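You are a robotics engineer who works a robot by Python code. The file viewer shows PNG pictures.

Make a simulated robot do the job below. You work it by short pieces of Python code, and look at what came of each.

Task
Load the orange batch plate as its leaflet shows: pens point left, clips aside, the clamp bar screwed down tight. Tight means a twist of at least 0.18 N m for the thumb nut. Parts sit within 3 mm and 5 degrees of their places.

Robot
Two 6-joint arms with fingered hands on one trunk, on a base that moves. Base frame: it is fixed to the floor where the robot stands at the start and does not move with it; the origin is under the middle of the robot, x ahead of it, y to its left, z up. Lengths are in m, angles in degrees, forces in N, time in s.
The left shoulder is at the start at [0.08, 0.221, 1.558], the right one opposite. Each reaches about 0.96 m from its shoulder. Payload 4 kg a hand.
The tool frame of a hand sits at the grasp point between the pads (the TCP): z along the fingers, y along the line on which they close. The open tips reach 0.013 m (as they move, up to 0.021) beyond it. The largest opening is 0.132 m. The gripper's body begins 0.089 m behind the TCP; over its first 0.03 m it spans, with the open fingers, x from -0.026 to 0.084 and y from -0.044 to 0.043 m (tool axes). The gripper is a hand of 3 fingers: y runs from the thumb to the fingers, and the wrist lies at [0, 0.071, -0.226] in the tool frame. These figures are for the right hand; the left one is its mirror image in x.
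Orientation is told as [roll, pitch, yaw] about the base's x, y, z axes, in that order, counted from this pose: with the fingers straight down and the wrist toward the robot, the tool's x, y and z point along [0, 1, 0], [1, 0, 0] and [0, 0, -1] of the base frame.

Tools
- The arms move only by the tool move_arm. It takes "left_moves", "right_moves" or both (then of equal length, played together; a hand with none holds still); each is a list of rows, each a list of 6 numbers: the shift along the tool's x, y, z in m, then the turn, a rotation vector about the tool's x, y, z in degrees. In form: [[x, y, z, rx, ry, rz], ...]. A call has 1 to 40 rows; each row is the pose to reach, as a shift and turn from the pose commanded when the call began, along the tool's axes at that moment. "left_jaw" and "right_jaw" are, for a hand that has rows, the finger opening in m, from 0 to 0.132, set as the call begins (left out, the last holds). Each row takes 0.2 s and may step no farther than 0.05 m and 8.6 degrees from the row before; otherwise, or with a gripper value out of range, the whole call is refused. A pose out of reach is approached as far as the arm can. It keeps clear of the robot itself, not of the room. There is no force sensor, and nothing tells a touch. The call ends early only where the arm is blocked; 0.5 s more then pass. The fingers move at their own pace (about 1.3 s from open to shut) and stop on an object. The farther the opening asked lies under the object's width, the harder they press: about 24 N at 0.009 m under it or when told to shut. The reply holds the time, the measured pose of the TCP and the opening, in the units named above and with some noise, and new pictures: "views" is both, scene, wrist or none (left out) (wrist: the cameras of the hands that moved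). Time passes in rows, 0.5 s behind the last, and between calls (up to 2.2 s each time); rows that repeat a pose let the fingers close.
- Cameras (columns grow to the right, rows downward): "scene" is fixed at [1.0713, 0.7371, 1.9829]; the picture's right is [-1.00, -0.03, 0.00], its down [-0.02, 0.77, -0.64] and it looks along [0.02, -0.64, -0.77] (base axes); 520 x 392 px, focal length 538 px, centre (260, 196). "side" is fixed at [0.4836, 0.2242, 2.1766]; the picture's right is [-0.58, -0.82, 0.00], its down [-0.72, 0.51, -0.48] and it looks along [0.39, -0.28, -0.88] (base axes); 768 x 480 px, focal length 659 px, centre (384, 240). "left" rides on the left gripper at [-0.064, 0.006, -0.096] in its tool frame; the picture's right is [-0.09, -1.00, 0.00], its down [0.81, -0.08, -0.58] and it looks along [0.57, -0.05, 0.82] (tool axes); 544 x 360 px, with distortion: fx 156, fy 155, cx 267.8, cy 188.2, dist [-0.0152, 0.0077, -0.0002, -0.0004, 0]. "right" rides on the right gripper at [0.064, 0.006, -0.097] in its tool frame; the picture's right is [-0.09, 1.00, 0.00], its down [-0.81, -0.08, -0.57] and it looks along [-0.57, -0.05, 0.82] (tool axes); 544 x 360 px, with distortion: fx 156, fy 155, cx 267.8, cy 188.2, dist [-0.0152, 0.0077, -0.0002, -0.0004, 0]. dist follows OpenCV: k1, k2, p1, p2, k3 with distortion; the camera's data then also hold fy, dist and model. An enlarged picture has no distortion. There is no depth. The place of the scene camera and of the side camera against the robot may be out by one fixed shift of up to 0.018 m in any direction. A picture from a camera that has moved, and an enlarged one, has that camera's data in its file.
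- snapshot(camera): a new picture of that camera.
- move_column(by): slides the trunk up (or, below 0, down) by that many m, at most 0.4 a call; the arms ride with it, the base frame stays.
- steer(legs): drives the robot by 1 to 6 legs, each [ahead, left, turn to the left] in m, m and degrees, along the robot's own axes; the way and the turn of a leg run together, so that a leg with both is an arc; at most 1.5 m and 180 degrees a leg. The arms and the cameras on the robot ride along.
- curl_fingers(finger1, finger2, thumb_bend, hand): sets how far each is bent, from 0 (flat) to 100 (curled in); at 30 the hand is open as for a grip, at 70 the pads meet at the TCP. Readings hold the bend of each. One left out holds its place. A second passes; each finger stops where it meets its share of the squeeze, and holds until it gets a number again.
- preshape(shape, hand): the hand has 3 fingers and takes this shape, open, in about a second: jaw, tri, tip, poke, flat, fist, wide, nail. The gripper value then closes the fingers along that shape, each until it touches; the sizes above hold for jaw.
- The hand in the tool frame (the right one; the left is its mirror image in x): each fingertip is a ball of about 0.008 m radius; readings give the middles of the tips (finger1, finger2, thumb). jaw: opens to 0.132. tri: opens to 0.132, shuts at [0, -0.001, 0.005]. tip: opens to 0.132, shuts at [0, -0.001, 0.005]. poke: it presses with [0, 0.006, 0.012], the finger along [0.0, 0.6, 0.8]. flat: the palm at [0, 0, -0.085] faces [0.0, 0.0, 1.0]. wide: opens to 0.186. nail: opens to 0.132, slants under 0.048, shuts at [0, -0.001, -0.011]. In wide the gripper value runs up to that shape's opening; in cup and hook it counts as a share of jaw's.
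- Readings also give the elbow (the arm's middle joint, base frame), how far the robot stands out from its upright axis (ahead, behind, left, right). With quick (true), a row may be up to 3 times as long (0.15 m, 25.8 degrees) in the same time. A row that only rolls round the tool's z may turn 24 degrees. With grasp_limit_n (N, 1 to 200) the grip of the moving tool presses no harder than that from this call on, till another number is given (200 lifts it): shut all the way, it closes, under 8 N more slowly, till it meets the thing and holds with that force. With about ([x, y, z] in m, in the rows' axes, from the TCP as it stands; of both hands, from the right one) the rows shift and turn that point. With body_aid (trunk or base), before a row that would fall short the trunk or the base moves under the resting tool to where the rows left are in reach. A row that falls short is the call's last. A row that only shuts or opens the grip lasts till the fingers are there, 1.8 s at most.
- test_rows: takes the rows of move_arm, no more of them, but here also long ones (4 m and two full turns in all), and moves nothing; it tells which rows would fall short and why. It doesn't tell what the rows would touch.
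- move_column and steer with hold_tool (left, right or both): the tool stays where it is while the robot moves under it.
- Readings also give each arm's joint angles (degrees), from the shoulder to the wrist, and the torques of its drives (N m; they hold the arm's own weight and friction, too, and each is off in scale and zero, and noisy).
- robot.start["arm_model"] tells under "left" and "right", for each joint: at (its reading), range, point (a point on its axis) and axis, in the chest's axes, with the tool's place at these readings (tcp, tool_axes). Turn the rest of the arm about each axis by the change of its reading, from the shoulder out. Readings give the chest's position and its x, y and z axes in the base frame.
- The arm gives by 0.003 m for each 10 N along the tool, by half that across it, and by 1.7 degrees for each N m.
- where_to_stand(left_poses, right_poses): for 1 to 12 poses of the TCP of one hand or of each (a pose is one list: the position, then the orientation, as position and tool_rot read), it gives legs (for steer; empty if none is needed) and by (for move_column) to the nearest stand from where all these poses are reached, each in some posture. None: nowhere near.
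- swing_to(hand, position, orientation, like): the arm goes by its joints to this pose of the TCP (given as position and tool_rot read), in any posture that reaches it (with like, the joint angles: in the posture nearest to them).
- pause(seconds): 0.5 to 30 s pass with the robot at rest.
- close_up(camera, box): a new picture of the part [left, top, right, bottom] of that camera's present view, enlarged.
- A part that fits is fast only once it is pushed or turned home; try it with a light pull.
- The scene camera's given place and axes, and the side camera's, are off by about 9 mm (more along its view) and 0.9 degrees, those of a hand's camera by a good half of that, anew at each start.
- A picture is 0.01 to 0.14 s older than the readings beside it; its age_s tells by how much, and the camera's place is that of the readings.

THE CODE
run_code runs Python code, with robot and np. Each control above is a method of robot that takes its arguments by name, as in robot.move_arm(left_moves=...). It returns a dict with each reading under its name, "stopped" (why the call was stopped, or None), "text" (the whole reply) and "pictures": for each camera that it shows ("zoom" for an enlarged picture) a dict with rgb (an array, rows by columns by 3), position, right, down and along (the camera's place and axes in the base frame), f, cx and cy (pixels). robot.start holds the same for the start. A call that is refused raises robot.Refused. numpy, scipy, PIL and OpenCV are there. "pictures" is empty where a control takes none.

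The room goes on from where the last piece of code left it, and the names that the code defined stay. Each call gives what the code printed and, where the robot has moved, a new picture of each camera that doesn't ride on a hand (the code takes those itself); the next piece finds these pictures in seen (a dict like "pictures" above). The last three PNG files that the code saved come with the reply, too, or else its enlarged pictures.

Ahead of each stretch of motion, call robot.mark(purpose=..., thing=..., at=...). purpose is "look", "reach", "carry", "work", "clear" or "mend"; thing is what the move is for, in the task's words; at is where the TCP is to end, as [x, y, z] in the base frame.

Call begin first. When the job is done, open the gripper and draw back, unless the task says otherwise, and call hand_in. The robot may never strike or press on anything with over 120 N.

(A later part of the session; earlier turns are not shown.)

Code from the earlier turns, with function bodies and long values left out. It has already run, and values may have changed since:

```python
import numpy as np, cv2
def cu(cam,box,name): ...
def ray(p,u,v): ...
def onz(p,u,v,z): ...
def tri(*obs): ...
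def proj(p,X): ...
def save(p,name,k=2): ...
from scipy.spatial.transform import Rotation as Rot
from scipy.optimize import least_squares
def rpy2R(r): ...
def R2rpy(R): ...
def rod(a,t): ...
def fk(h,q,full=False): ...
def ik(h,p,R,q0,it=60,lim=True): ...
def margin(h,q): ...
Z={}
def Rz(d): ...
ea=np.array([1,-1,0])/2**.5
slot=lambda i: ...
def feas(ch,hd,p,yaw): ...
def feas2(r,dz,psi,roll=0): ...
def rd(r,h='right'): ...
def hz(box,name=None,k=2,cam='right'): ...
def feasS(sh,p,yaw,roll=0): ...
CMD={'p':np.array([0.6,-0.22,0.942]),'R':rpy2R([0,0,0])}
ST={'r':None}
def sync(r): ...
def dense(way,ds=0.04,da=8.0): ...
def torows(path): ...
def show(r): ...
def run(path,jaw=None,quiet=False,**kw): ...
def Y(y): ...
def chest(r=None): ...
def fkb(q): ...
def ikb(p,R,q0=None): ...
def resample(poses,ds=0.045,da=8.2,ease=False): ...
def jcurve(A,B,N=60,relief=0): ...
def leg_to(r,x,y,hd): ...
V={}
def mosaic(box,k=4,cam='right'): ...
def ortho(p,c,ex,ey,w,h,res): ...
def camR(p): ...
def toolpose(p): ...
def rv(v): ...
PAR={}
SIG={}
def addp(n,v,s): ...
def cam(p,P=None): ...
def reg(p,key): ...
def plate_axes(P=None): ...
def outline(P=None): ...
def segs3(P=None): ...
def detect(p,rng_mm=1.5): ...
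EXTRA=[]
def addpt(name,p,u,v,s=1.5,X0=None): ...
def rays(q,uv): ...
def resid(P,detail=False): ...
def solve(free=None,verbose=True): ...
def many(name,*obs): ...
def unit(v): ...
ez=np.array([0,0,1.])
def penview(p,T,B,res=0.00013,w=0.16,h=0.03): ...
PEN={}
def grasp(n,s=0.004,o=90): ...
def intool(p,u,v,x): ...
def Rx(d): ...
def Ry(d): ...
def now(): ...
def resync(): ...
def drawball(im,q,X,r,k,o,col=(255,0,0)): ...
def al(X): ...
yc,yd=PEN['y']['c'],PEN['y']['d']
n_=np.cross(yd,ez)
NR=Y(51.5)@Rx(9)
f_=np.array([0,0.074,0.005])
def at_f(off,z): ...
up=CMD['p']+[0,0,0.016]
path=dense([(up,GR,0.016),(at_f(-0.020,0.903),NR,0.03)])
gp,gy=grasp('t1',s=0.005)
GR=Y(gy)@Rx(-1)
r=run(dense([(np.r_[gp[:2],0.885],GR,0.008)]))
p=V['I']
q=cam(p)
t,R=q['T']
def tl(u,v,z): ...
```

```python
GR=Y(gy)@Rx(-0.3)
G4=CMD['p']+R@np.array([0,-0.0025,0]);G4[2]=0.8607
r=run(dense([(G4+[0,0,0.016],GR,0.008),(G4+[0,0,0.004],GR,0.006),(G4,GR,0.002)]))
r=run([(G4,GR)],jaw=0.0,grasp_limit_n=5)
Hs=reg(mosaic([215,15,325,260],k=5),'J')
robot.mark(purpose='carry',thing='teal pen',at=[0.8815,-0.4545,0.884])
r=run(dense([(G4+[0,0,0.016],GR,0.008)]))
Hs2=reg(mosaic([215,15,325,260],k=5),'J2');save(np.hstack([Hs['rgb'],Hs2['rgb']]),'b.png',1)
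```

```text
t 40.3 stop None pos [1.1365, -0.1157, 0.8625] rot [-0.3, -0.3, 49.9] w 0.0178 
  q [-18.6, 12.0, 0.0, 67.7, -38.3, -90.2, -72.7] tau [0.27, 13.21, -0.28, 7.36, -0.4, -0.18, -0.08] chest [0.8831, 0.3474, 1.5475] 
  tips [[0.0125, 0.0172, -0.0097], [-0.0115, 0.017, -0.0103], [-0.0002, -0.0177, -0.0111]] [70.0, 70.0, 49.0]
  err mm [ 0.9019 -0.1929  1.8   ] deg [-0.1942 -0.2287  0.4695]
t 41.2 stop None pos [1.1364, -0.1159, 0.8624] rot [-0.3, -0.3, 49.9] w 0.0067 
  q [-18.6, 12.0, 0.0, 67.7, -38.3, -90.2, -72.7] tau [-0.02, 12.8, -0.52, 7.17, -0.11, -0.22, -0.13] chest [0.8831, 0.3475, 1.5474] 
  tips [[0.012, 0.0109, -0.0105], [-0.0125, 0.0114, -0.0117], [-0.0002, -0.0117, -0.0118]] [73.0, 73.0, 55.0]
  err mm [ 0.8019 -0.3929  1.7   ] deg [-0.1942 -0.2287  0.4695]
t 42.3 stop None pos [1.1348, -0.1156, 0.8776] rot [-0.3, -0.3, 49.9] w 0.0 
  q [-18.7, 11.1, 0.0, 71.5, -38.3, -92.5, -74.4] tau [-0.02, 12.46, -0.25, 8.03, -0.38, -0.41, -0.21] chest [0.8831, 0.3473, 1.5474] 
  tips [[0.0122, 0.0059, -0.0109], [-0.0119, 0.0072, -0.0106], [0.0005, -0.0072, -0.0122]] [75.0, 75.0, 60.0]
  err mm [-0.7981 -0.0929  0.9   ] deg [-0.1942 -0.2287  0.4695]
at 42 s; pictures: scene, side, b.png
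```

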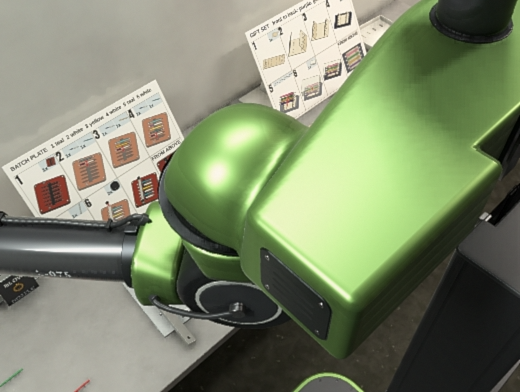

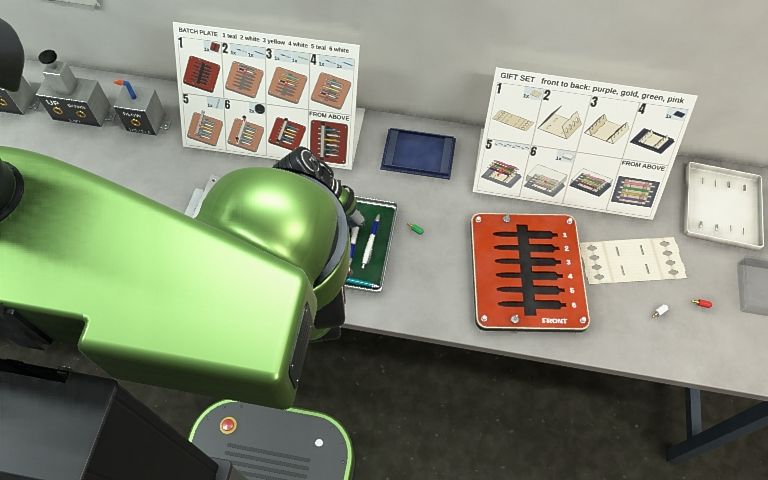

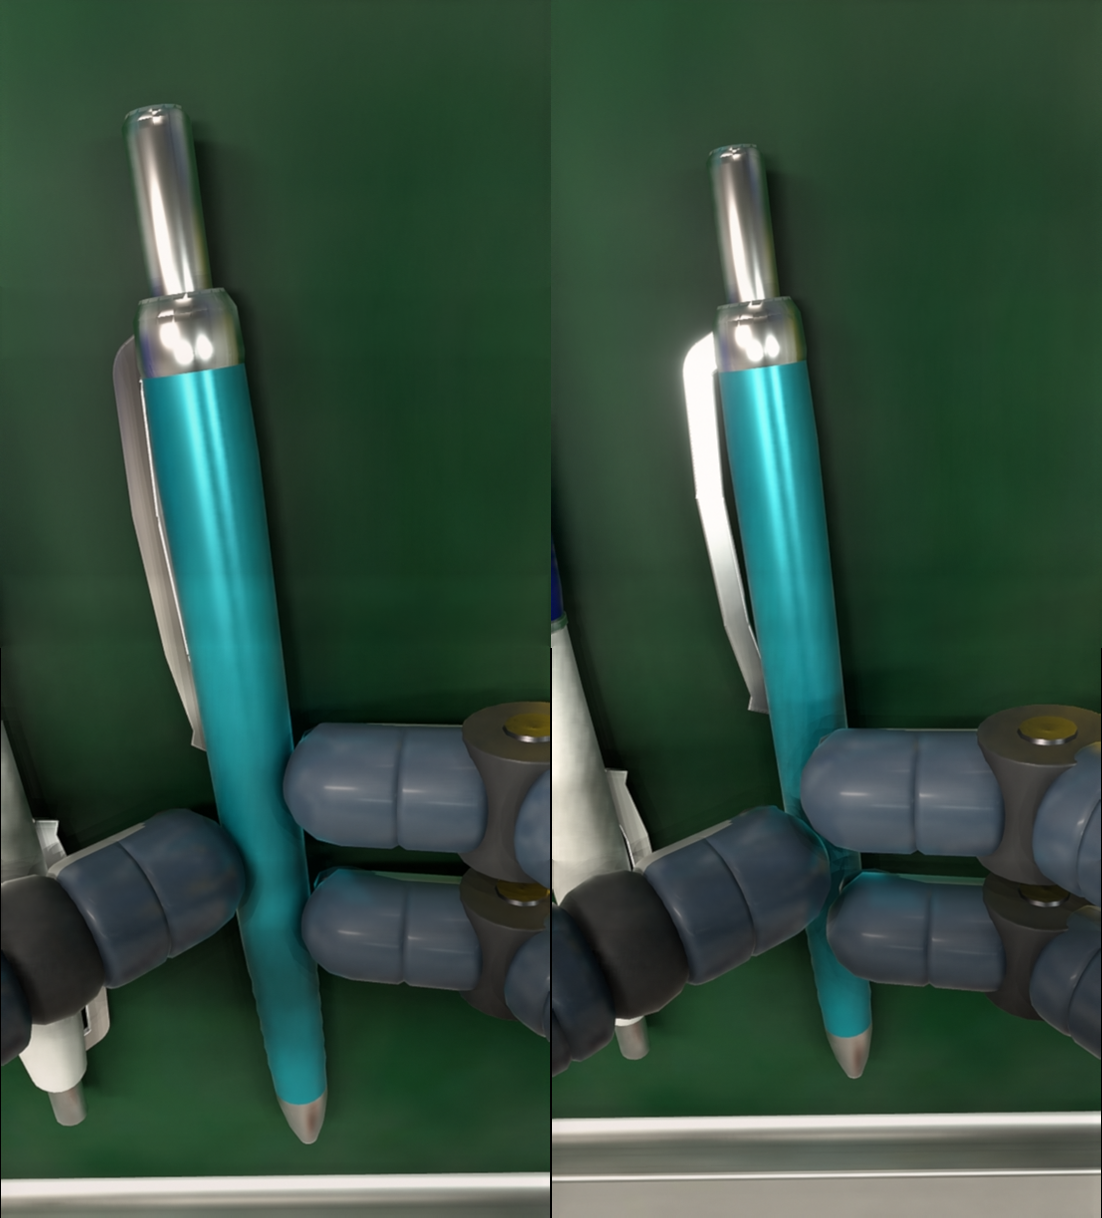

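```python
V['J']=Hs;V['J2']=Hs2
for k in ('J','J2'):SIG['v_'+k][:]=[.0015]*3+[.002]*3
many('w2bt',(V['I'],238,821,1),(V['J'],69,1120,1),(V['J2'],83,1055,1));many('w2clip',(V['I'],232,600,1),(V['J'],58,820,1),(V['J2'],77,771,1))
many('w2tip',(V['I'],39,39,1))
EXTRA[:]=[]
for key,uvs in (('B',[(370,940),(700,929),(1080,914)]),('C',[(5,1059),(337,1052),(670,1045)]),('E',[(5,1091),(275,1081),(545,1070)]),('I',[(130,876),(400,872),(700,867)]),('J',[(5,1178),(275,1175),(545,1172)]),('J2',[(5,1118),(275,1114),(545,1111)])):
    q=cam(V[key]);print(key,[round(float(onz(q,u,v,0.865)@ea),4) for u,v in uvs],toolpose(V[key])[0],fk('right',V[key]['r']['right_joint angles'])[0])
def penfit(p,uvT,uvB,L=0.1415):
    q=cam(p);t,R=q['T'];a,b=rays(q,uvT)[0],rays(q,uvB)[0];a=a/-a[2];b=b/-b[2];h=L/np.linalg.norm(a-b)
    T,B=q['position']+h*a,q['position']+h*b
    return T,B,R.T@(T-t)*1e3,R.T@(B-t)*1e3
print('I',penfit(V['I'],(404,837),(324,132)))
print('J',penfit(V['J'],(308,1138),(153,109)))
print('J2',penfit(V['J2'],(303,1074),(183,149)))
print('DIP J',intool(V['J'],530,727,0.0225)*1e3)
K=reg(mosaic([215,15,325,260],k=5),'K')
im=V['J']['rgb'][700:1020,130:450];im=(255*(im/255.)**0.6).astype(np.uint8)
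save(np.hstack([K['rgb'][:960],cv2.resize(im,None,fx=3,fy=3,interpolation=cv2.INTER_CUBIC)]),'a.png',1)
print(seen['side'].keys())
zz=cu('side',[320,160,448,240],'b.png')
```

```text
B [0.9718, 0.9722, 0.9715] [ 1.1273 -0.1036  1.0057] [ 0.4909 -0.1446 -0.5737]
C [0.972, 0.9723, 0.9725] [ 1.1377 -0.1112  0.8985] [ 0.5039 -0.1436 -0.646 ]
E [0.9714, 0.9723, 0.9729] [ 1.1365 -0.1119  0.8904] [ 0.5026 -0.1444 -0.6538]
I [0.9719, 0.9727, 0.9734] [ 1.1369 -0.1136  0.8865] [ 0.5054 -0.1452 -0.6586]
J [0.9738, 0.974, 0.9741] [ 1.136  -0.1176  0.8631] [ 0.5063 -0.1485 -0.6819]
J2 [0.9721, 0.9721, 0.9724] [ 1.1353 -0.117   0.8778] [ 0.5051 -0.148  -0.6669]
I (array([ 1.1854, -0.1584,  0.8714]), array([ 1.0777, -0.0667,  0.8714]), array([-65.985 ,  -3.1443,  15.0125]), array([75.5144, -2.7272, 15.1474]))
J (array([ 1.1868, -0.159 ,  0.8716]), array([ 1.076 , -0.0709,  0.8716]), array([-65.5265,   1.1933,  -8.1159]), array([75.9076, -3.0436, -8.9575]))
J2 (array([ 1.1863, -0.1589,  0.8709]), array([ 1.0764, -0.0697,  0.8709]), array([-65.9343,   0.8744,   7.3123]), array([75.5358, -1.9515,  6.6176]))
DIP J [ 22.5     29.8855 -20.8245]
dict_keys(['position', 'right', 'down', 'along', 'f', 'cx', 'cy', 'age_s', 'rgb'])
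b.png (480, 768, 3) {'position': array([0.4836, 0.2242, 2.1766]), 'right': array([-0.5794, -0.8151,  0.    ]), 'down': array([-0.7159,  0.5089, -0.478 ]), 'along': array([ 0.3896, -0.2769, -0.8784]), 'f': 3956.4, 'cx': 384.0, 'cy': 480.0, 'age_s': 0.032}
at 42 s; pictures: a.png, b.png
```

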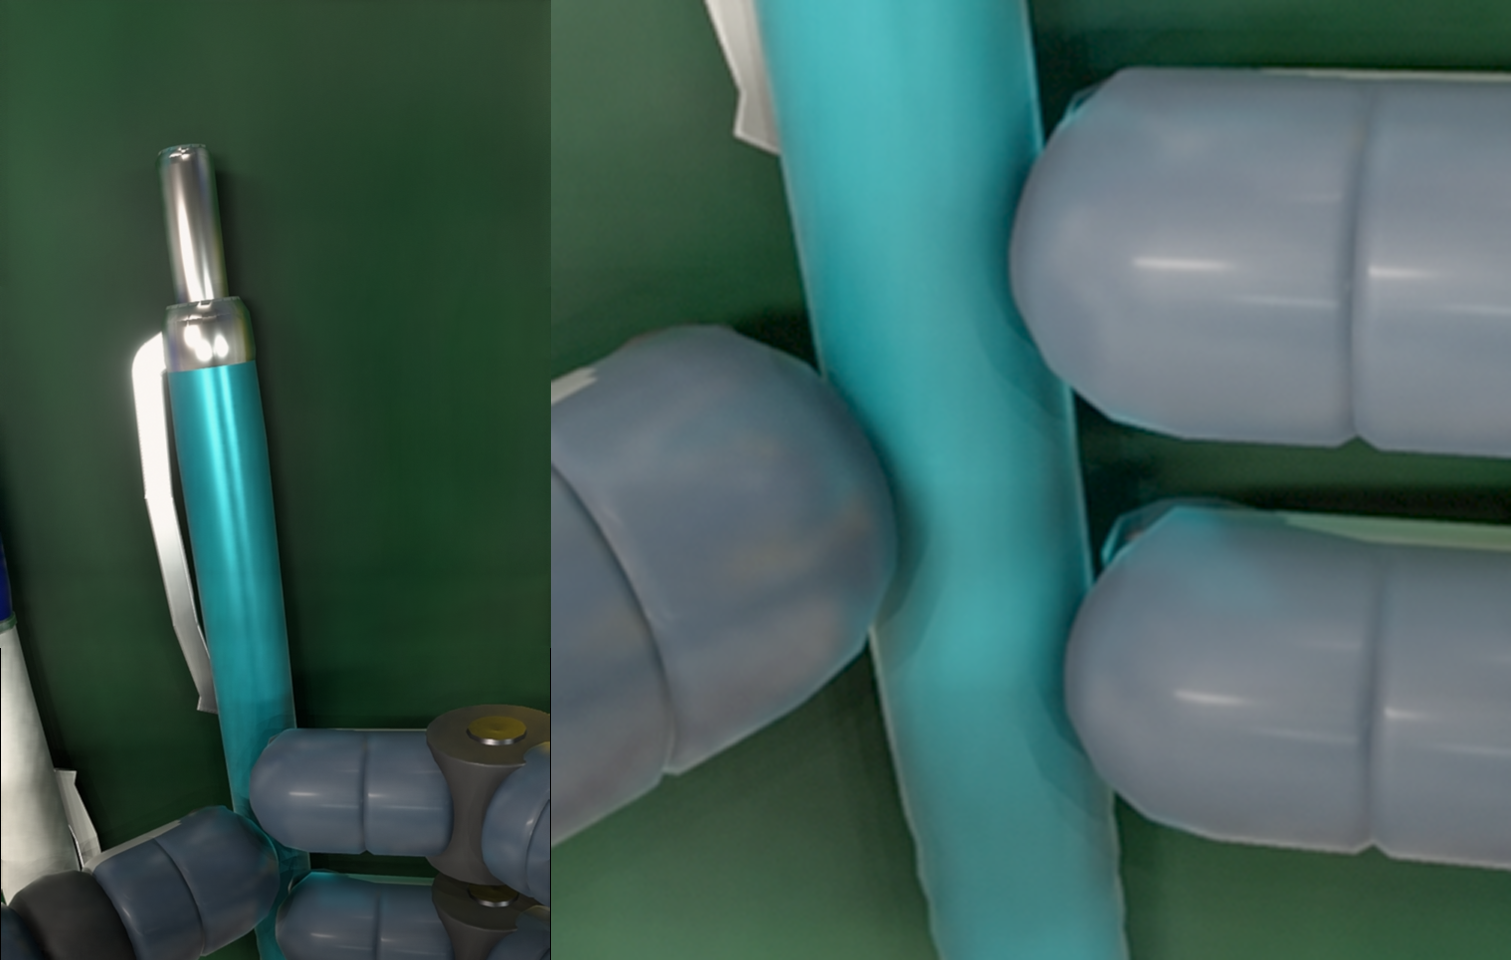

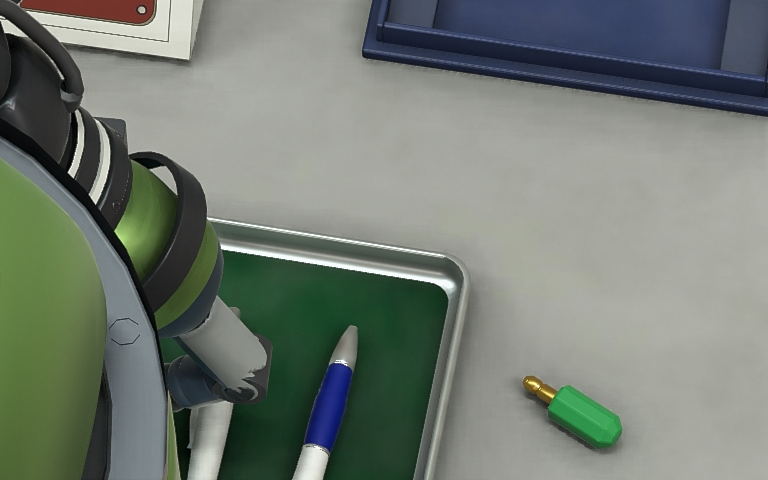

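```python
T_,B_,_,_=penfit(V['J2'],(303,1074),(183,149))
PEN['t1']=dict(c=(T_+B_)/2+0.0003*n_*-1,d=unit(T_-B_));gp,gy=grasp('t1',s=0.005);print(gp,gy)
(t,R),_=now();off=t-CMD['p'];print(off)
G5=np.array([gp[0],gp[1],0.8565]);GR=Y(gy-0.4)@Rx(-0.5)
robot.mark(purpose='mend',thing='teal pen',at=[float(x) for x in G5])
r=run([(G5+[0,0,0.019],GR)]*2+dense([(G5+[0,0,0.019],GR)])[:0],jaw=0.020,quiet=True)
r=run(dense([(G5+[0,0,0.007],GR,0.006),(G5,GR,0.0025)]))
H0=reg(mosaic([215,15,325,275],k=5),'L0')
r=run([(G5,GR)],jaw=0.0,grasp_limit_n=5)
H1=reg(mosaic([215,15,325,275],k=5),'L1');save(np.hstack([H0['rgb'],H1['rgb']]),'b.png',1)
```

```text
[ 1.135  -0.1177  0.8779] 50.935629197183836
[-0.0003 -0.0015  0.0011]
t 44.9 stop None pos [1.1338, -0.1187, 0.861] rot [-0.3, -0.1, 50.9] w 0.0206 
  q [-18.4, 12.2, 0.0, 67.0, -38.8, -89.2, -73.3] tau [-1.02, 11.09, -0.21, 5.64, 0.52, 0.23, -0.01] chest [0.8821, 0.3494, 1.5484] 
  tips [[0.012, 0.0183, -0.0107], [-0.012, 0.0179, -0.0105], [0.0001, -0.0182, -0.0124]] [70.0, 70.0, 48.0]
  err mm [-1.2197 -1.0461  4.5   ] deg [-0.4996  0.021   0.3628]
t 46.1 stop None pos [1.1349, -0.1192, 0.8608] rot [-0.3, -0.2, 50.9] w 0.0106 
  q [-18.4, 12.2, 0.0, 66.9, -38.7, -89.0, -73.3] tau [-1.22, 10.07, -0.35, 5.91, 0.64, -0.07, -0.13] chest [0.8829, 0.3471, 1.5472] 
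  tips [[0.0123, 0.011, -0.0117], [-0.0122, 0.0114, -0.0111], [-0.0001, -0.0134, -0.0134]] [73.0, 73.0, 53.0]
  err mm [-0.1197 -1.5461  4.3   ] deg [-0.4222 -0.0423  0.3625]
at 46 s; pictures: scene, side, b.png
```

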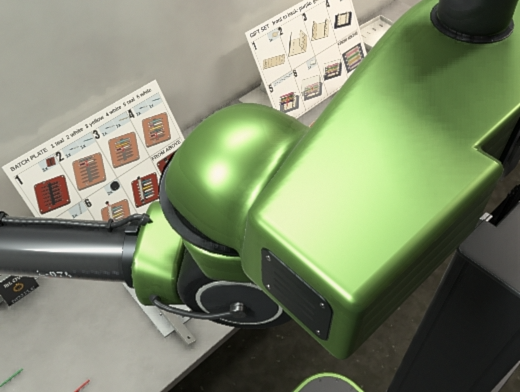

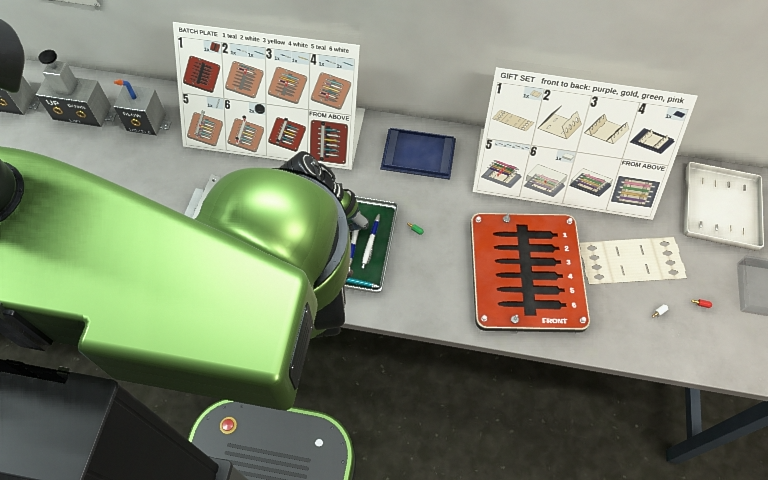

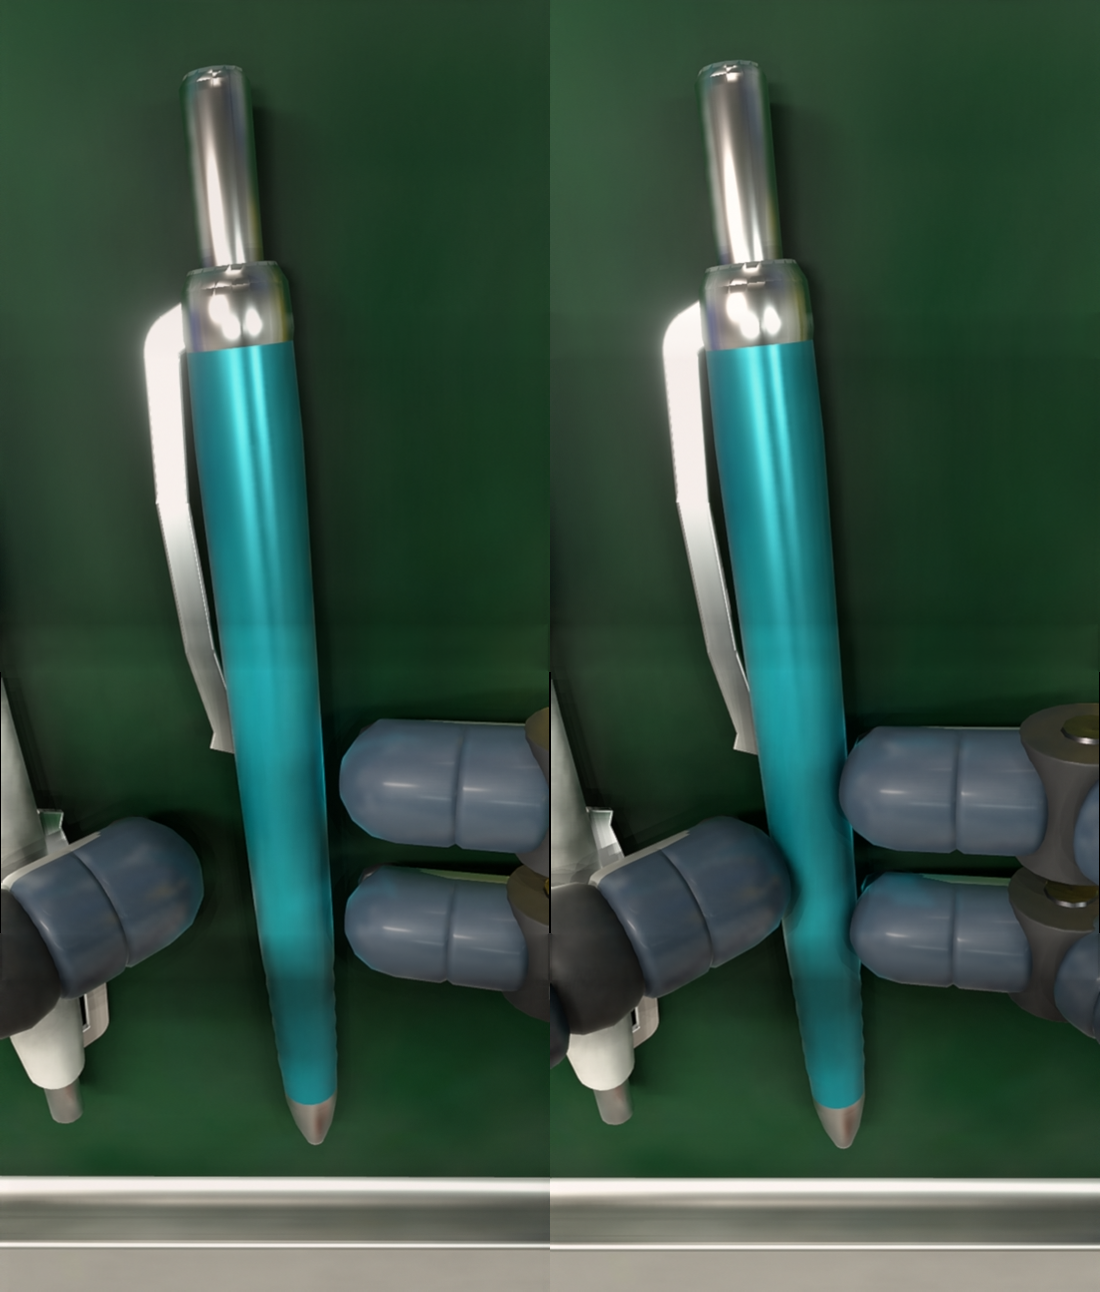

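```python
robot.mark(purpose='carry',thing='teal pen',at=[0.8815,-0.4545,0.884])
r=run(dense([(G5+[0,0,0.016],GR,0.008)]))
H2=reg(mosaic([215,15,325,275],k=5),'L2');save(H2,'b.png',1)
```

```text
t 47.1 stop None pos [1.1356, -0.119, 0.8717] rot [-0.2, -0.3, 51.0] w 0.0086 
  q [-18.2, 11.5, 0.0, 70.1, -38.6, -90.8, -75.0] tau [-0.15, 13.56, -0.16, 7.81, -0.4, -0.36, -0.16] chest [0.8833, 0.3471, 1.5472] 
  tips [[0.0118, 0.0114, -0.0115], [-0.0122, 0.0114, -0.0111], [-0.0005, -0.0128, -0.0123]] [73.0, 73.0, 54.0]
  err mm [ 0.5803 -1.3461 -0.8   ] deg [-0.2814 -0.0284  0.463 ]
at 47 s; pictures: scene, side, b.png
```

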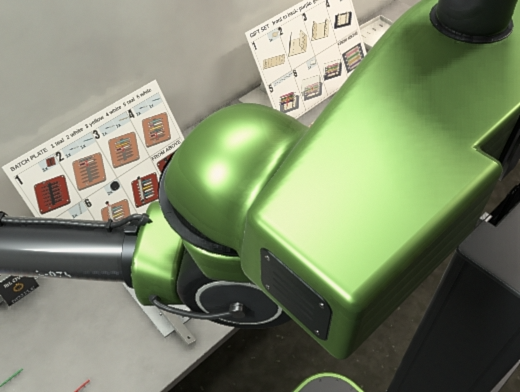

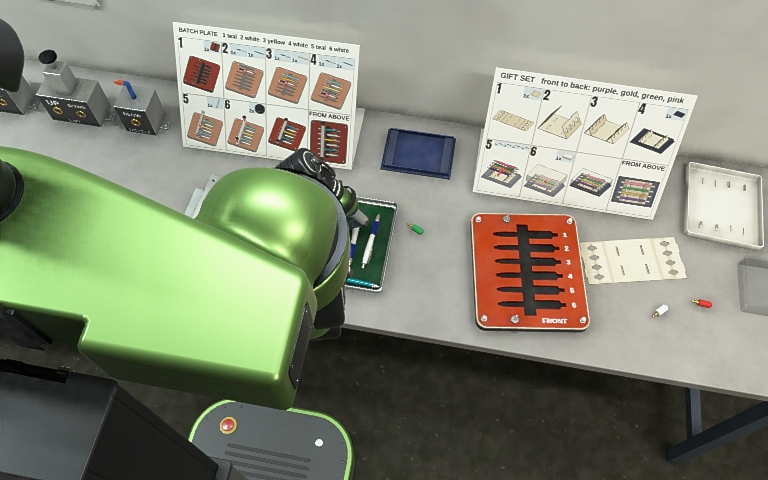

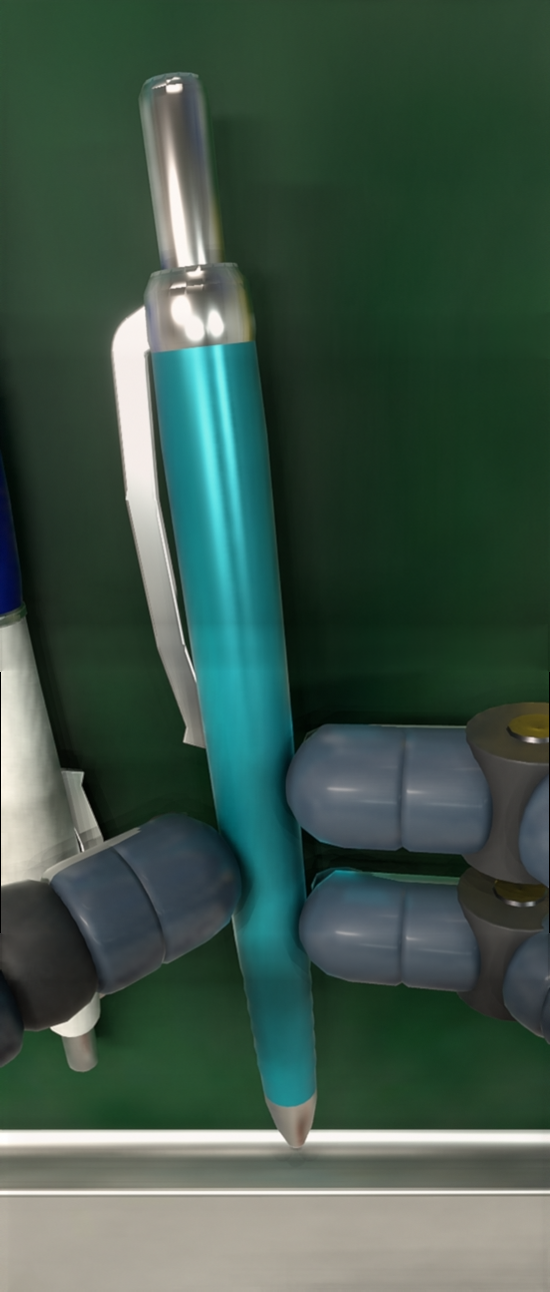

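```python
r=robot.pause(seconds=1.5);ST['r']=r;show(r)
H3=reg(mosaic([215,15,325,275],k=5),'L3');save(np.hstack([H2['rgb'],H3['rgb']]),'b.png',1)
print(penfit(H1,(293,1143),(178,67))[2:],penfit(H2,(297,1143),(169,79))[2:])
```

```text
t 48.6 stop None pos [1.1351, -0.1192, 0.8721] rot [-0.2, -0.3, 51.0] w 0.0086 
  q [-18.2, 11.4, 0.0, 70.3, -38.6, -90.9, -75.1] tau [0.01, 12.93, -0.35, 7.93, -0.34, -0.31, -0.09] chest [0.8845, 0.3487, 1.5475] 
  tips [[0.0118, 0.0114, -0.0115], [-0.0122, 0.0114, -0.0111], [-0.0005, -0.0128, -0.0123]] [73.0, 73.0, 54.0]
(array([-63.7462,  -1.5138, -10.2461]), array([ 77.7482,  -0.4476, -10.9162])) (array([-64.2813,  -0.7961,  -9.9234]), array([ 77.2164,  -1.2925, -10.5575]))
at 49 s; pictures: scene, side, b.png
```

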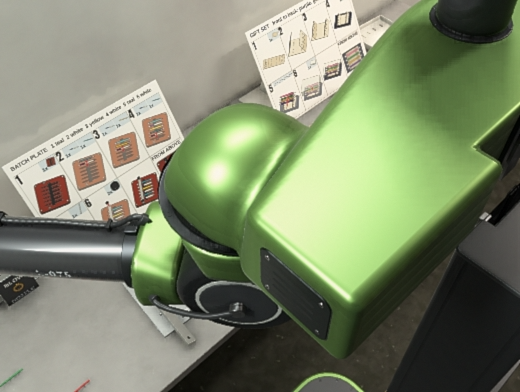

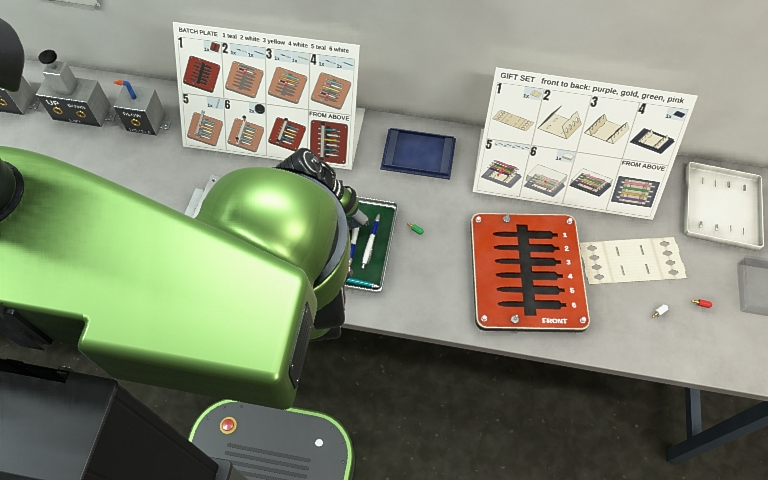

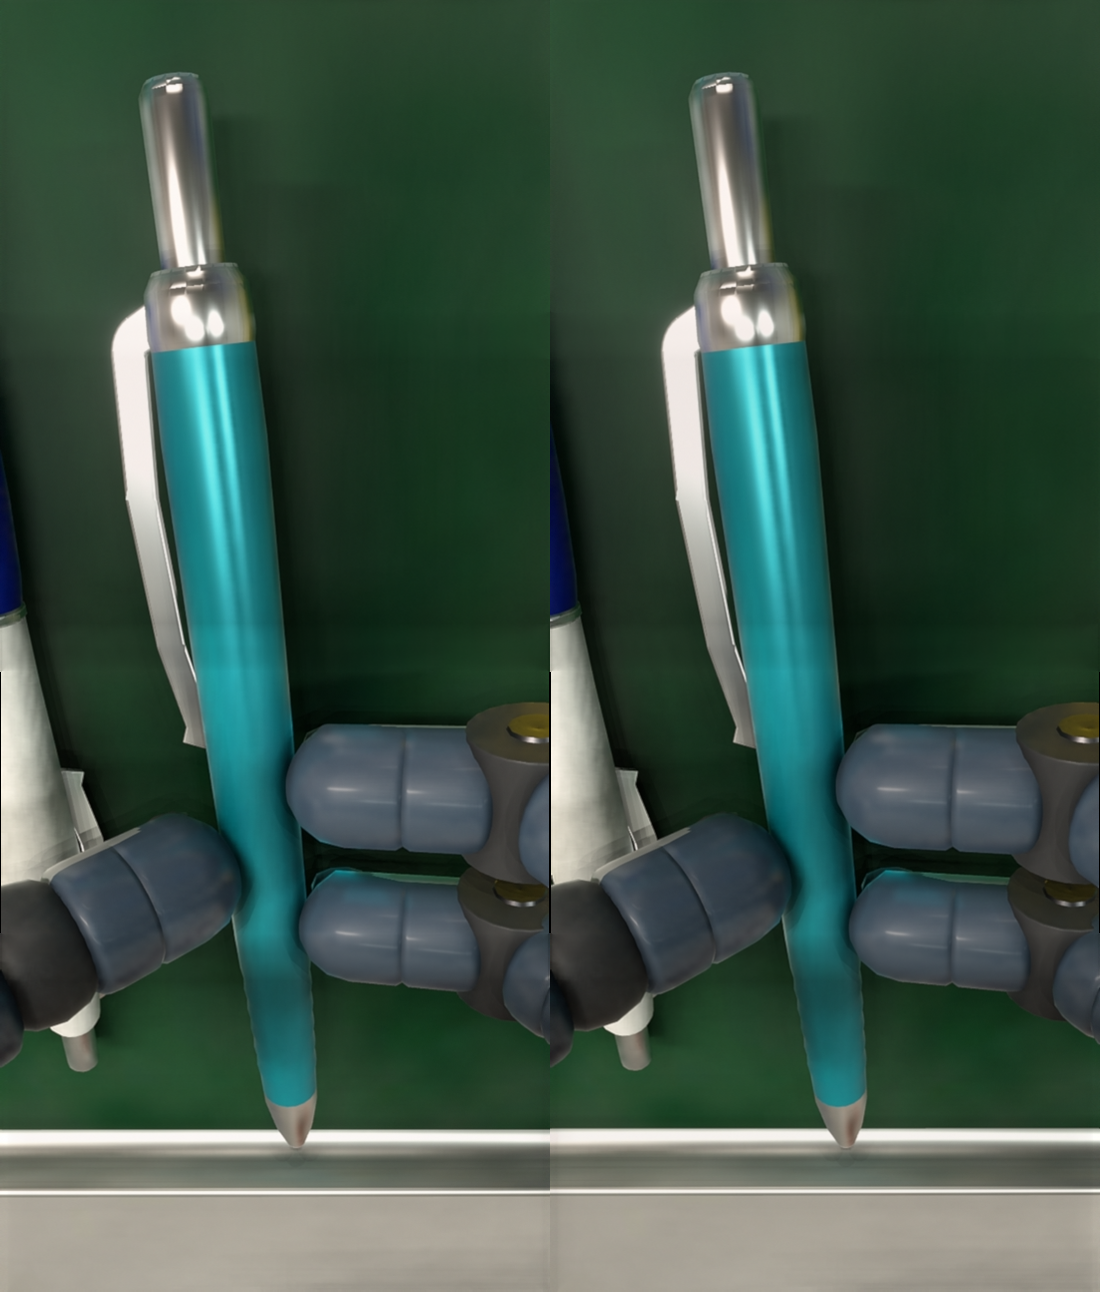

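```python
SD=solve(verbose=False);print(PAR['mount']*1e3,PAR['plate'])
def carry_curve(A,yawA,B,yawB,zc,lim=-109,N=41,pull=0.0):
    # A,B: (pos,R); yaw runs from yawA to yawB (unwrapped); leans only as the wrist needs
    c,C=chest();sh=c+C@np.array([0.074,-0.223,0]);S_=np.linspace(0,1,N);P_=[];Rs=[];ax=[]
    ra=Rot.from_matrix(Y(yawA).T@A[1]).as_rotvec();rb=Rot.from_matrix(Y(yawB).T@B[1]).as_rotvec()
    for s in S_:
        e=s*s*(3-2*s)*0.5+0.5*s;p=A[0]+(B[0]-A[0])*e;b=np.sin(np.pi*s)**0.5
        p[2]=p[2]+(max(zc,p[2])-p[2])*b;p=p-pull*ea*np.sin(np.pi*s)
        P_.append(p);Rs.append(Y(yawA+(yawB-yawA)*s)@rv(ra*(1-s)+rb*s));d=p-sh;d[2]=0;ax.append(np.cross(unit(d),ez))
    lam=[]
    for p,R,a in zip(P_,Rs,ax):
        for l in range(0,41,2):
            q,e=ikb(p,rv(a*np.radians(l))@R)
            if e<5e-4 and q[5]>lim and q[3]>18:break
        lam.append(l)
    lam=np.array(lam,float);lam[0]=lam[-1]=0
    from scipy.ndimage import maximum_filter1d,gaussian_filter1d
    ls=gaussian_filter1d(maximum_filter1d(lam,3),2.0,mode='constant');ls=np.maximum(ls,0)*np.minimum(1,np.minimum(S_,1-S_)*12)
    return [(p,rv(a*np.radians(l))@R) for p,R,a,l in zip(P_,Rs,ax,ls)],ls
def check(path):
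    q=np.array(ST['r']['right_joint angles'],float);Q=[]
    for p,R in path:
        q,e=ikb(p,R,q);Q.append(np.r_[q,e*1e3])
    Q=np.array(Q);print(len(path),'rows; min',Q.min(0).round(0),'max',Q.max(0).round(0))
    t=robot.test_rows(right_moves=torows(path));print(t['text'].split('\n')[0]);return 'every row' in t['text']
def slotpose(i,hold,h,roll=0):
    # TCP pose that puts the held pen (ends in tool axes) over slot i with its axis h above the plate top
    c,eu,ev=plate_axes();T,B=hold;m=(T+B)/2;d=unit(B-T)
    base=np.degrees(PAR['plate'][3])+(180 if d[0]>0 else 0)
    dy=np.degrees(np.arctan2(d[1]*np.sign(d[0]),abs(d[0])))
    yaw=base+dy;R=Y(yaw)@Rx(roll)
    X=c+eu*(-0.0002)+ev*((3.5-i)*PAR['shape'][0]-0.0002)+ez*h
    return X-R@m,R,yaw
_,_,T_,B_=penfit(H3,(297,1143),(169,79));HOLD=(T_/1e3,B_/1e3)
hp,hR,hy=slotpose(1,HOLD,0.028);print(hp,hy,np.degrees(np.arctan2(*(hR@(HOLD[0]-HOLD[1]))[[1,0]])))
A_=(CMD['p']+[0,0,0.024],CMD['R']);B_=(hp+[0,0,0.015],hR)
cv_,ls=carry_curve(A_,gy,B_,hy-360,0.935);print(ls.round(0))
path=dense([(*A_,0.012)])+resample(cv_,da=8.45)+[(hp,hR)]*2
ok=check(path)
```

```text
[-3.3144 -2.2704 -0.8872 -2.4271  2.993   0.5662] [ 0.8125 -0.4048  0.8842 -0.6223]
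[ 0.8843 -0.4481  0.902 ] 144.1276718604931 54.34592982914506
[ 0.  0.  1.  4.  7. 10. 14. 17. 19. 21. 23. 24. 25. 25. 26. 26. 26. 26. 25. 25. 24. 23. 21. 18. 15. 11.  8.  5.  2.  1.  0.  0.  0.  0.  0.  0.  0.
  0.  0.  0.  0.]
37 rows; min [ -18.    5.    0.   46.  -38. -108.  -77.    0.] max [ 40.  32.   0.  89.  41. -54. 117.   0.]
every row is in reach
at 49 s; pictures: scene, side
```

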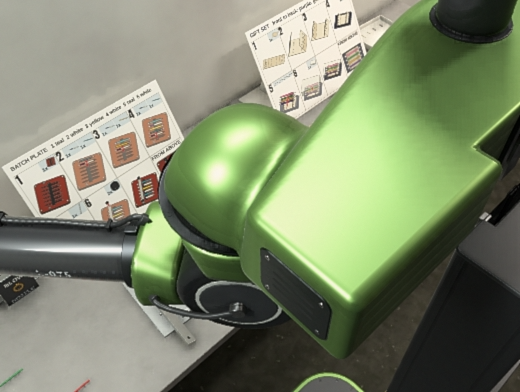

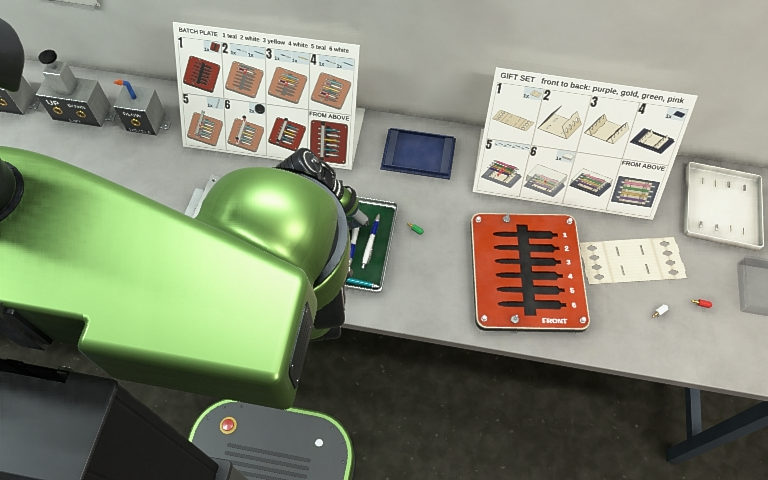

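```python
print('leaflet foot',al(onz(cam(V['A']),1020,1083,0.864)),al(onz(cam(V['A']),320,1100,0.864)),al(onz(cam(V['B0']|{'key':'B'}),273,219,0.864)))
HP=np.array([[0.08,0,-0.01],[-0.07,0,-0.01],[0,0.085,-0.05],[0,-0.08,-0.05],[0.09,0,-0.1],[0,0.13,-0.22]])
W=np.array([[al(p+R@x) for x in HP] for p,R in path]);print('max a',W[...,0].max(0),'min z',W[3:,:,2].min(0))
def locate(p,key,rngs=(4,1.5)):
    reg(p,key);n='v_'+key;SIG[n][:]=[.003]*3+[.004]*3
    for rng in rngs:
        e=detect(p,rng);A,B=segs3();i=e[:,0].astype(int)
        def f(x):
            P=dict(PAR);P[n]=x*1e-3;q=cam(p,P);a=proj(q,A[i]);b=proj(q,B[i]);t=b-a;t/=np.linalg.norm(t,axis=1)[:,None];d=e[:,1:]-a
            return np.r_[(t[:,0]*d[:,1]-t[:,1]*d[:,0])/0.7,P[n]/SIG[n]]
        s=least_squares(f,PAR[n]*1e3,loss='soft_l1');PAR[n]=s.x*1e-3
    print(key,'edges',len(e),'rms px',round(0.7*np.sqrt(np.mean(s.fun[:-6]**2)),2),'corr',s.x.round(2));p['edges']=e
    return cam(p)['T']
def inplate(X):
    c,eu,ev=plate_axes();return np.array([(X-c)@eu,(X-c)@ev,(X-c)[2]])*1e3
if ok and W[...,0].max()<1.06:
    r=run(path)
    M1=mosaic([170,10,420,275],k=4);t,R=locate(M1,'M1');save(M1,'a.png',1)
    print(inplate(t+R@HOLD[0]),inplate(t+R@HOLD[1]),R2rpy(R))
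```

```text
leaflet foot [1.0512 0.4328 0.864 ] [1.049  0.0961 0.864 ] [1.0589 0.7266 0.864 ]
max a [1.0082 0.9565 0.96   1.0211 1.0174 0.926 ] min z [0.912  0.912  0.952  0.9434 1.0017 1.122 ]
t 56.5 stop None pos [0.8856, -0.4501, 0.9014] rot [-0.1, 0.1, 144.2] w 0.0 
  q [39.9, 29.8, 0.0, 47.4, 37.1, -54.6, 114.8] tau [-0.54, 18.84, -0.26, 8.37, 0.47, 0.14, -0.11] chest [0.8823, 0.3468, 1.5472] 
  tips [[0.0124, 0.0034, -0.011], [-0.0123, 0.0028, -0.0112], [-0.0004, -0.0062, -0.0133]] [77.0, 77.0, 60.0]
  err mm [ 1.2713 -2.0241 -0.5736] deg [ 0.0225 -0.1396  0.0724]
M1 edges 79 rms px 0.6 corr [-1.18 -0.13 -0.15 -0.92 -0.12  0.07]
[-71.445   86.2774  27.9135] [70.0528 86.5051 28.6663] [  0.0632   0.243  144.2212]
at 58 s; pictures: scene, side, a.png
```

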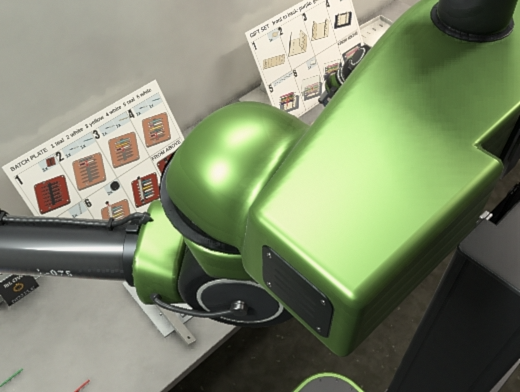

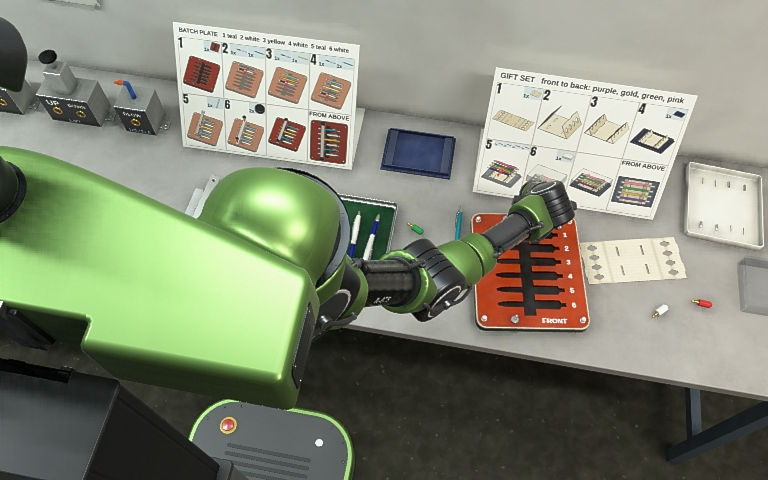

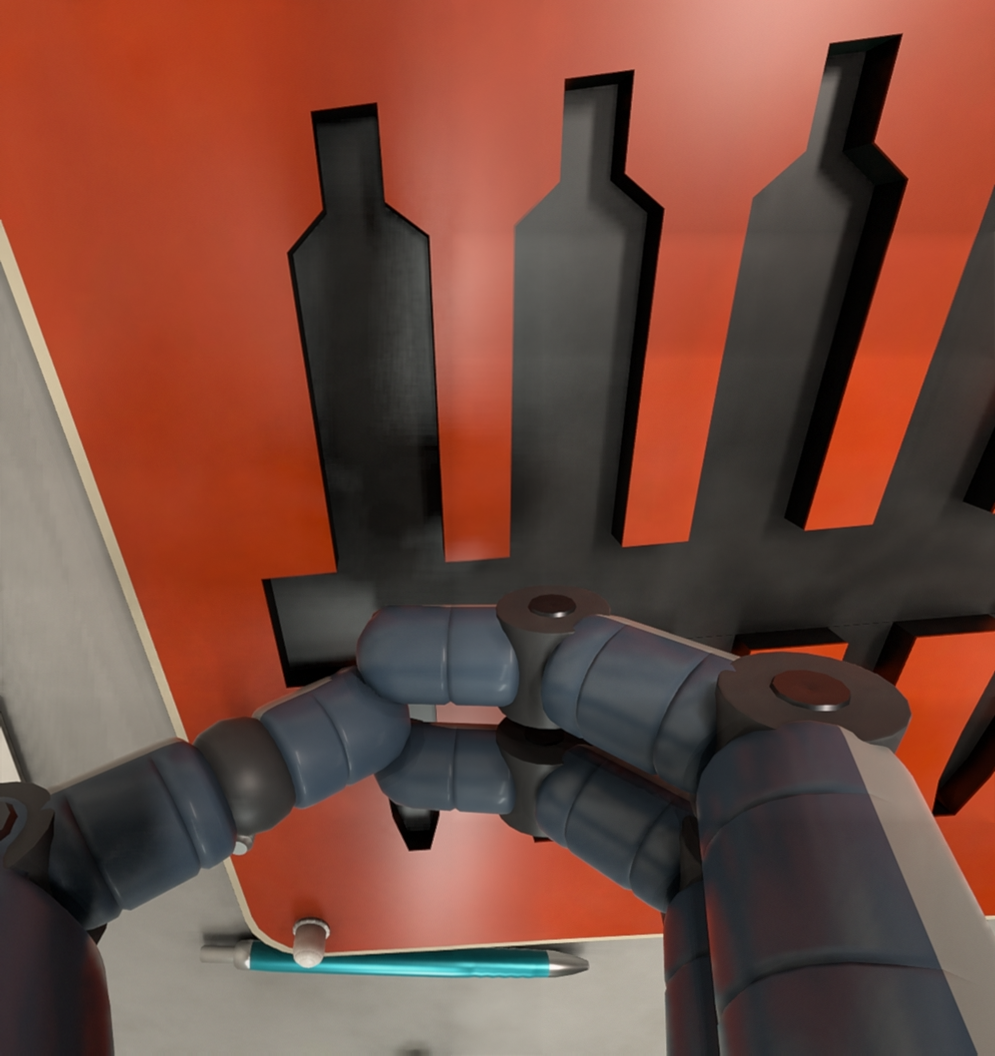

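```python
def shift(a,b,box):
    l,t,r_,b_=box;g=lambda p:cv2.GaussianBlur(cv2.cvtColor(p['rgb'],cv2.COLOR_RGB2GRAY).astype(np.float32),(0,0),1.2)[t:b_,l:r_]
    M=np.eye(2,3,dtype=np.float32)
    cc,M=cv2.findTransformECC(g(a),g(b),M,cv2.MOTION_TRANSLATION,(3,200,1e-7));return M[:,2].round(2)
for nm,box in (('button',(125,55,225,140)),('collar',(130,250,270,380)),('clip',(165,700,215,760)),('tipband',(275,1080,310,1125)),('f1',(380,715,540,860)),('thumb',(60,830,200,990)),('w2',(50,1020,110,1085))):
    print(nm,shift(H2,H3,box))
zz=cu('side',[400,185,528,265],'b.png');Z['drop']=reg(zz,'side')
M1b=mosaic([215,225,325,290],k=6);M1b['key']='M1';M1b['tool']=M1['tool'];save(M1b,'a.png',1.5)
```

```text
button [0.01 0.  ]
collar [ 0.03 -0.01]
clip [0.01 0.01]
tipband [ 0.04 -0.01]
f1 [ 0.05 -0.01]
thumb [ 1.08 -0.28]
w2 [ 3.2  -1.25]
b.png (480, 768, 3) {'position': array([0.4836, 0.2242, 2.1766]), 'right': array([-0.5794, -0.8151,  0.    ]), 'down': array([-0.7159,  0.5089, -0.478 ]), 'along': array([ 0.3896, -0.2769, -0.8784]), 'f': 3956.4, 'cx': -96.0, 'cy': 330.0, 'age_s': 0.036}
at 60 s; pictures: b.png, a.png
```

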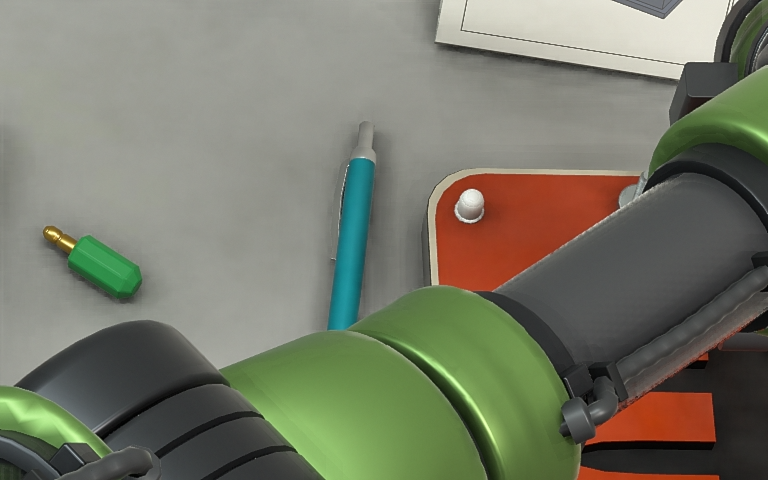

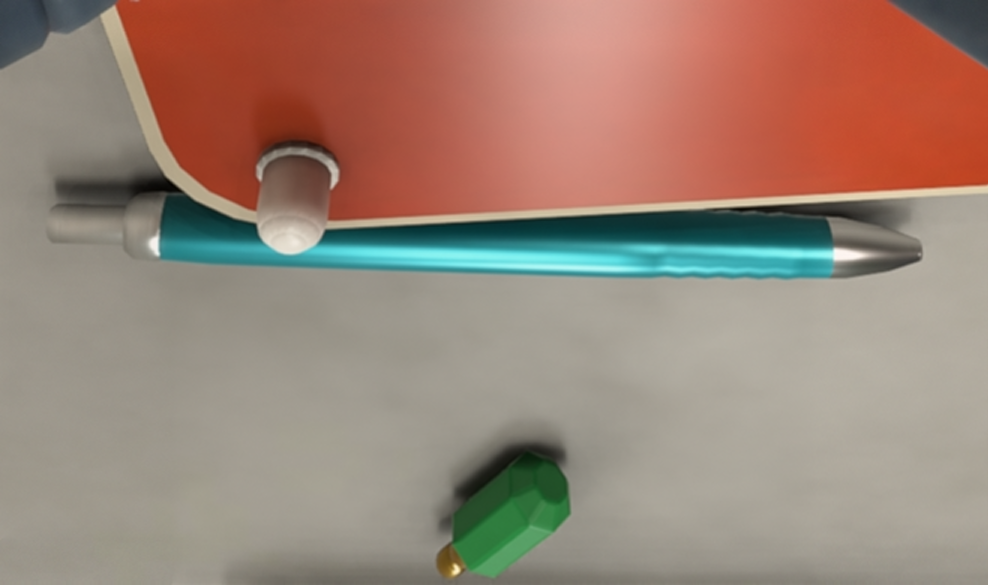

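```python
qM=cam(M1b);qd=cam(Z['drop'])
Bt,e=tri((qM,50/1.5,224/1.5),(qd,367,124));print('button',al(Bt),e)
T_,B_,_,_=penfit(M1b,(921/1.5,250/1.5),(50/1.5,224/1.5),L=0.142);print(al(T_),al(B_),inplate(T_),inplate(B_),np.degrees(np.arctan2(*(T_-B_)[[1,0]])))
zt=0.8684
T_,B_=onz(qM,921/1.5,250/1.5,zt),onz(qM,50/1.5,224/1.5,zt);print(inplate(T_),inplate(B_))
print('plate edge',inplate(onz(qM,600/1.5,216/1.5,PAR['plate'][2])),inplate(onz(cam(V['A']),1058,500,PAR['plate'][2])),inplate(onz(cam(V['A']),500,180,PAR['plate'][2])))
print('plug',al(onz(qM,510/1.5,520/1.5,0.868)),al(onz(qd,100,268,0.868)),al(onz(qd,45,232,0.868)),al(onz(qd,140,285,0.868)))
qp=cam(V['Bp']);
for z in (0.860,0.862,0.864,0.866): print('plate foot',z,inplate(onz(qp,450/1.5,265/1.5,z)))
# plate unchanged?
p=reg(cu('side',[470,260,598,340],'b.png'),'side');print(shift(Z['p4'],p,(40,300,720,440)))
```

```text
button [1.0038 0.4532 0.8677] [np.float64(3.0028994058369847e-05), np.float64(3.002899405821641e-05)]
[0.8619 0.4504 0.8675] [1.0038 0.4535 0.8675] [-159.7708   27.4419  -16.7186] [-139.7704  168.0264  -16.7186] 136.249011005295
[-158.2698   27.8139  -15.7928] [-138.4104  167.4072  -15.7928]
plate edge [-120.3228   79.5434    0.    ] [-118.7819  -50.4005    0.    ] [  -0.607 -139.205    0.   ]
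plug [0.9214 0.5486 0.868 ] [0.9215 0.5454 0.868 ] [0.9332 0.5685 0.868 ] [0.9169 0.5293 0.868 ]
plate foot 0.86 [-113.485    55.5905  -24.1928]
plate foot 0.862 [-116.1727   55.3023  -22.1928]
plate foot 0.864 [-118.8604   55.0141  -20.1928]
plate foot 0.866 [-121.5481   54.726   -18.1928]
b.png (480, 768, 3) {'position': array([0.4836, 0.2242, 2.1766]), 'right': array([-0.5794, -0.8151,  0.    ]), 'down': array([-0.7159,  0.5089, -0.478 ]), 'along': array([ 0.3896, -0.2769, -0.8784]), 'f': 3956.4, 'cx': -516.0, 'cy': -120.0, 'age_s': 0.022}
[-0.02  0.01]
at 62 s; pictures: b.png
```

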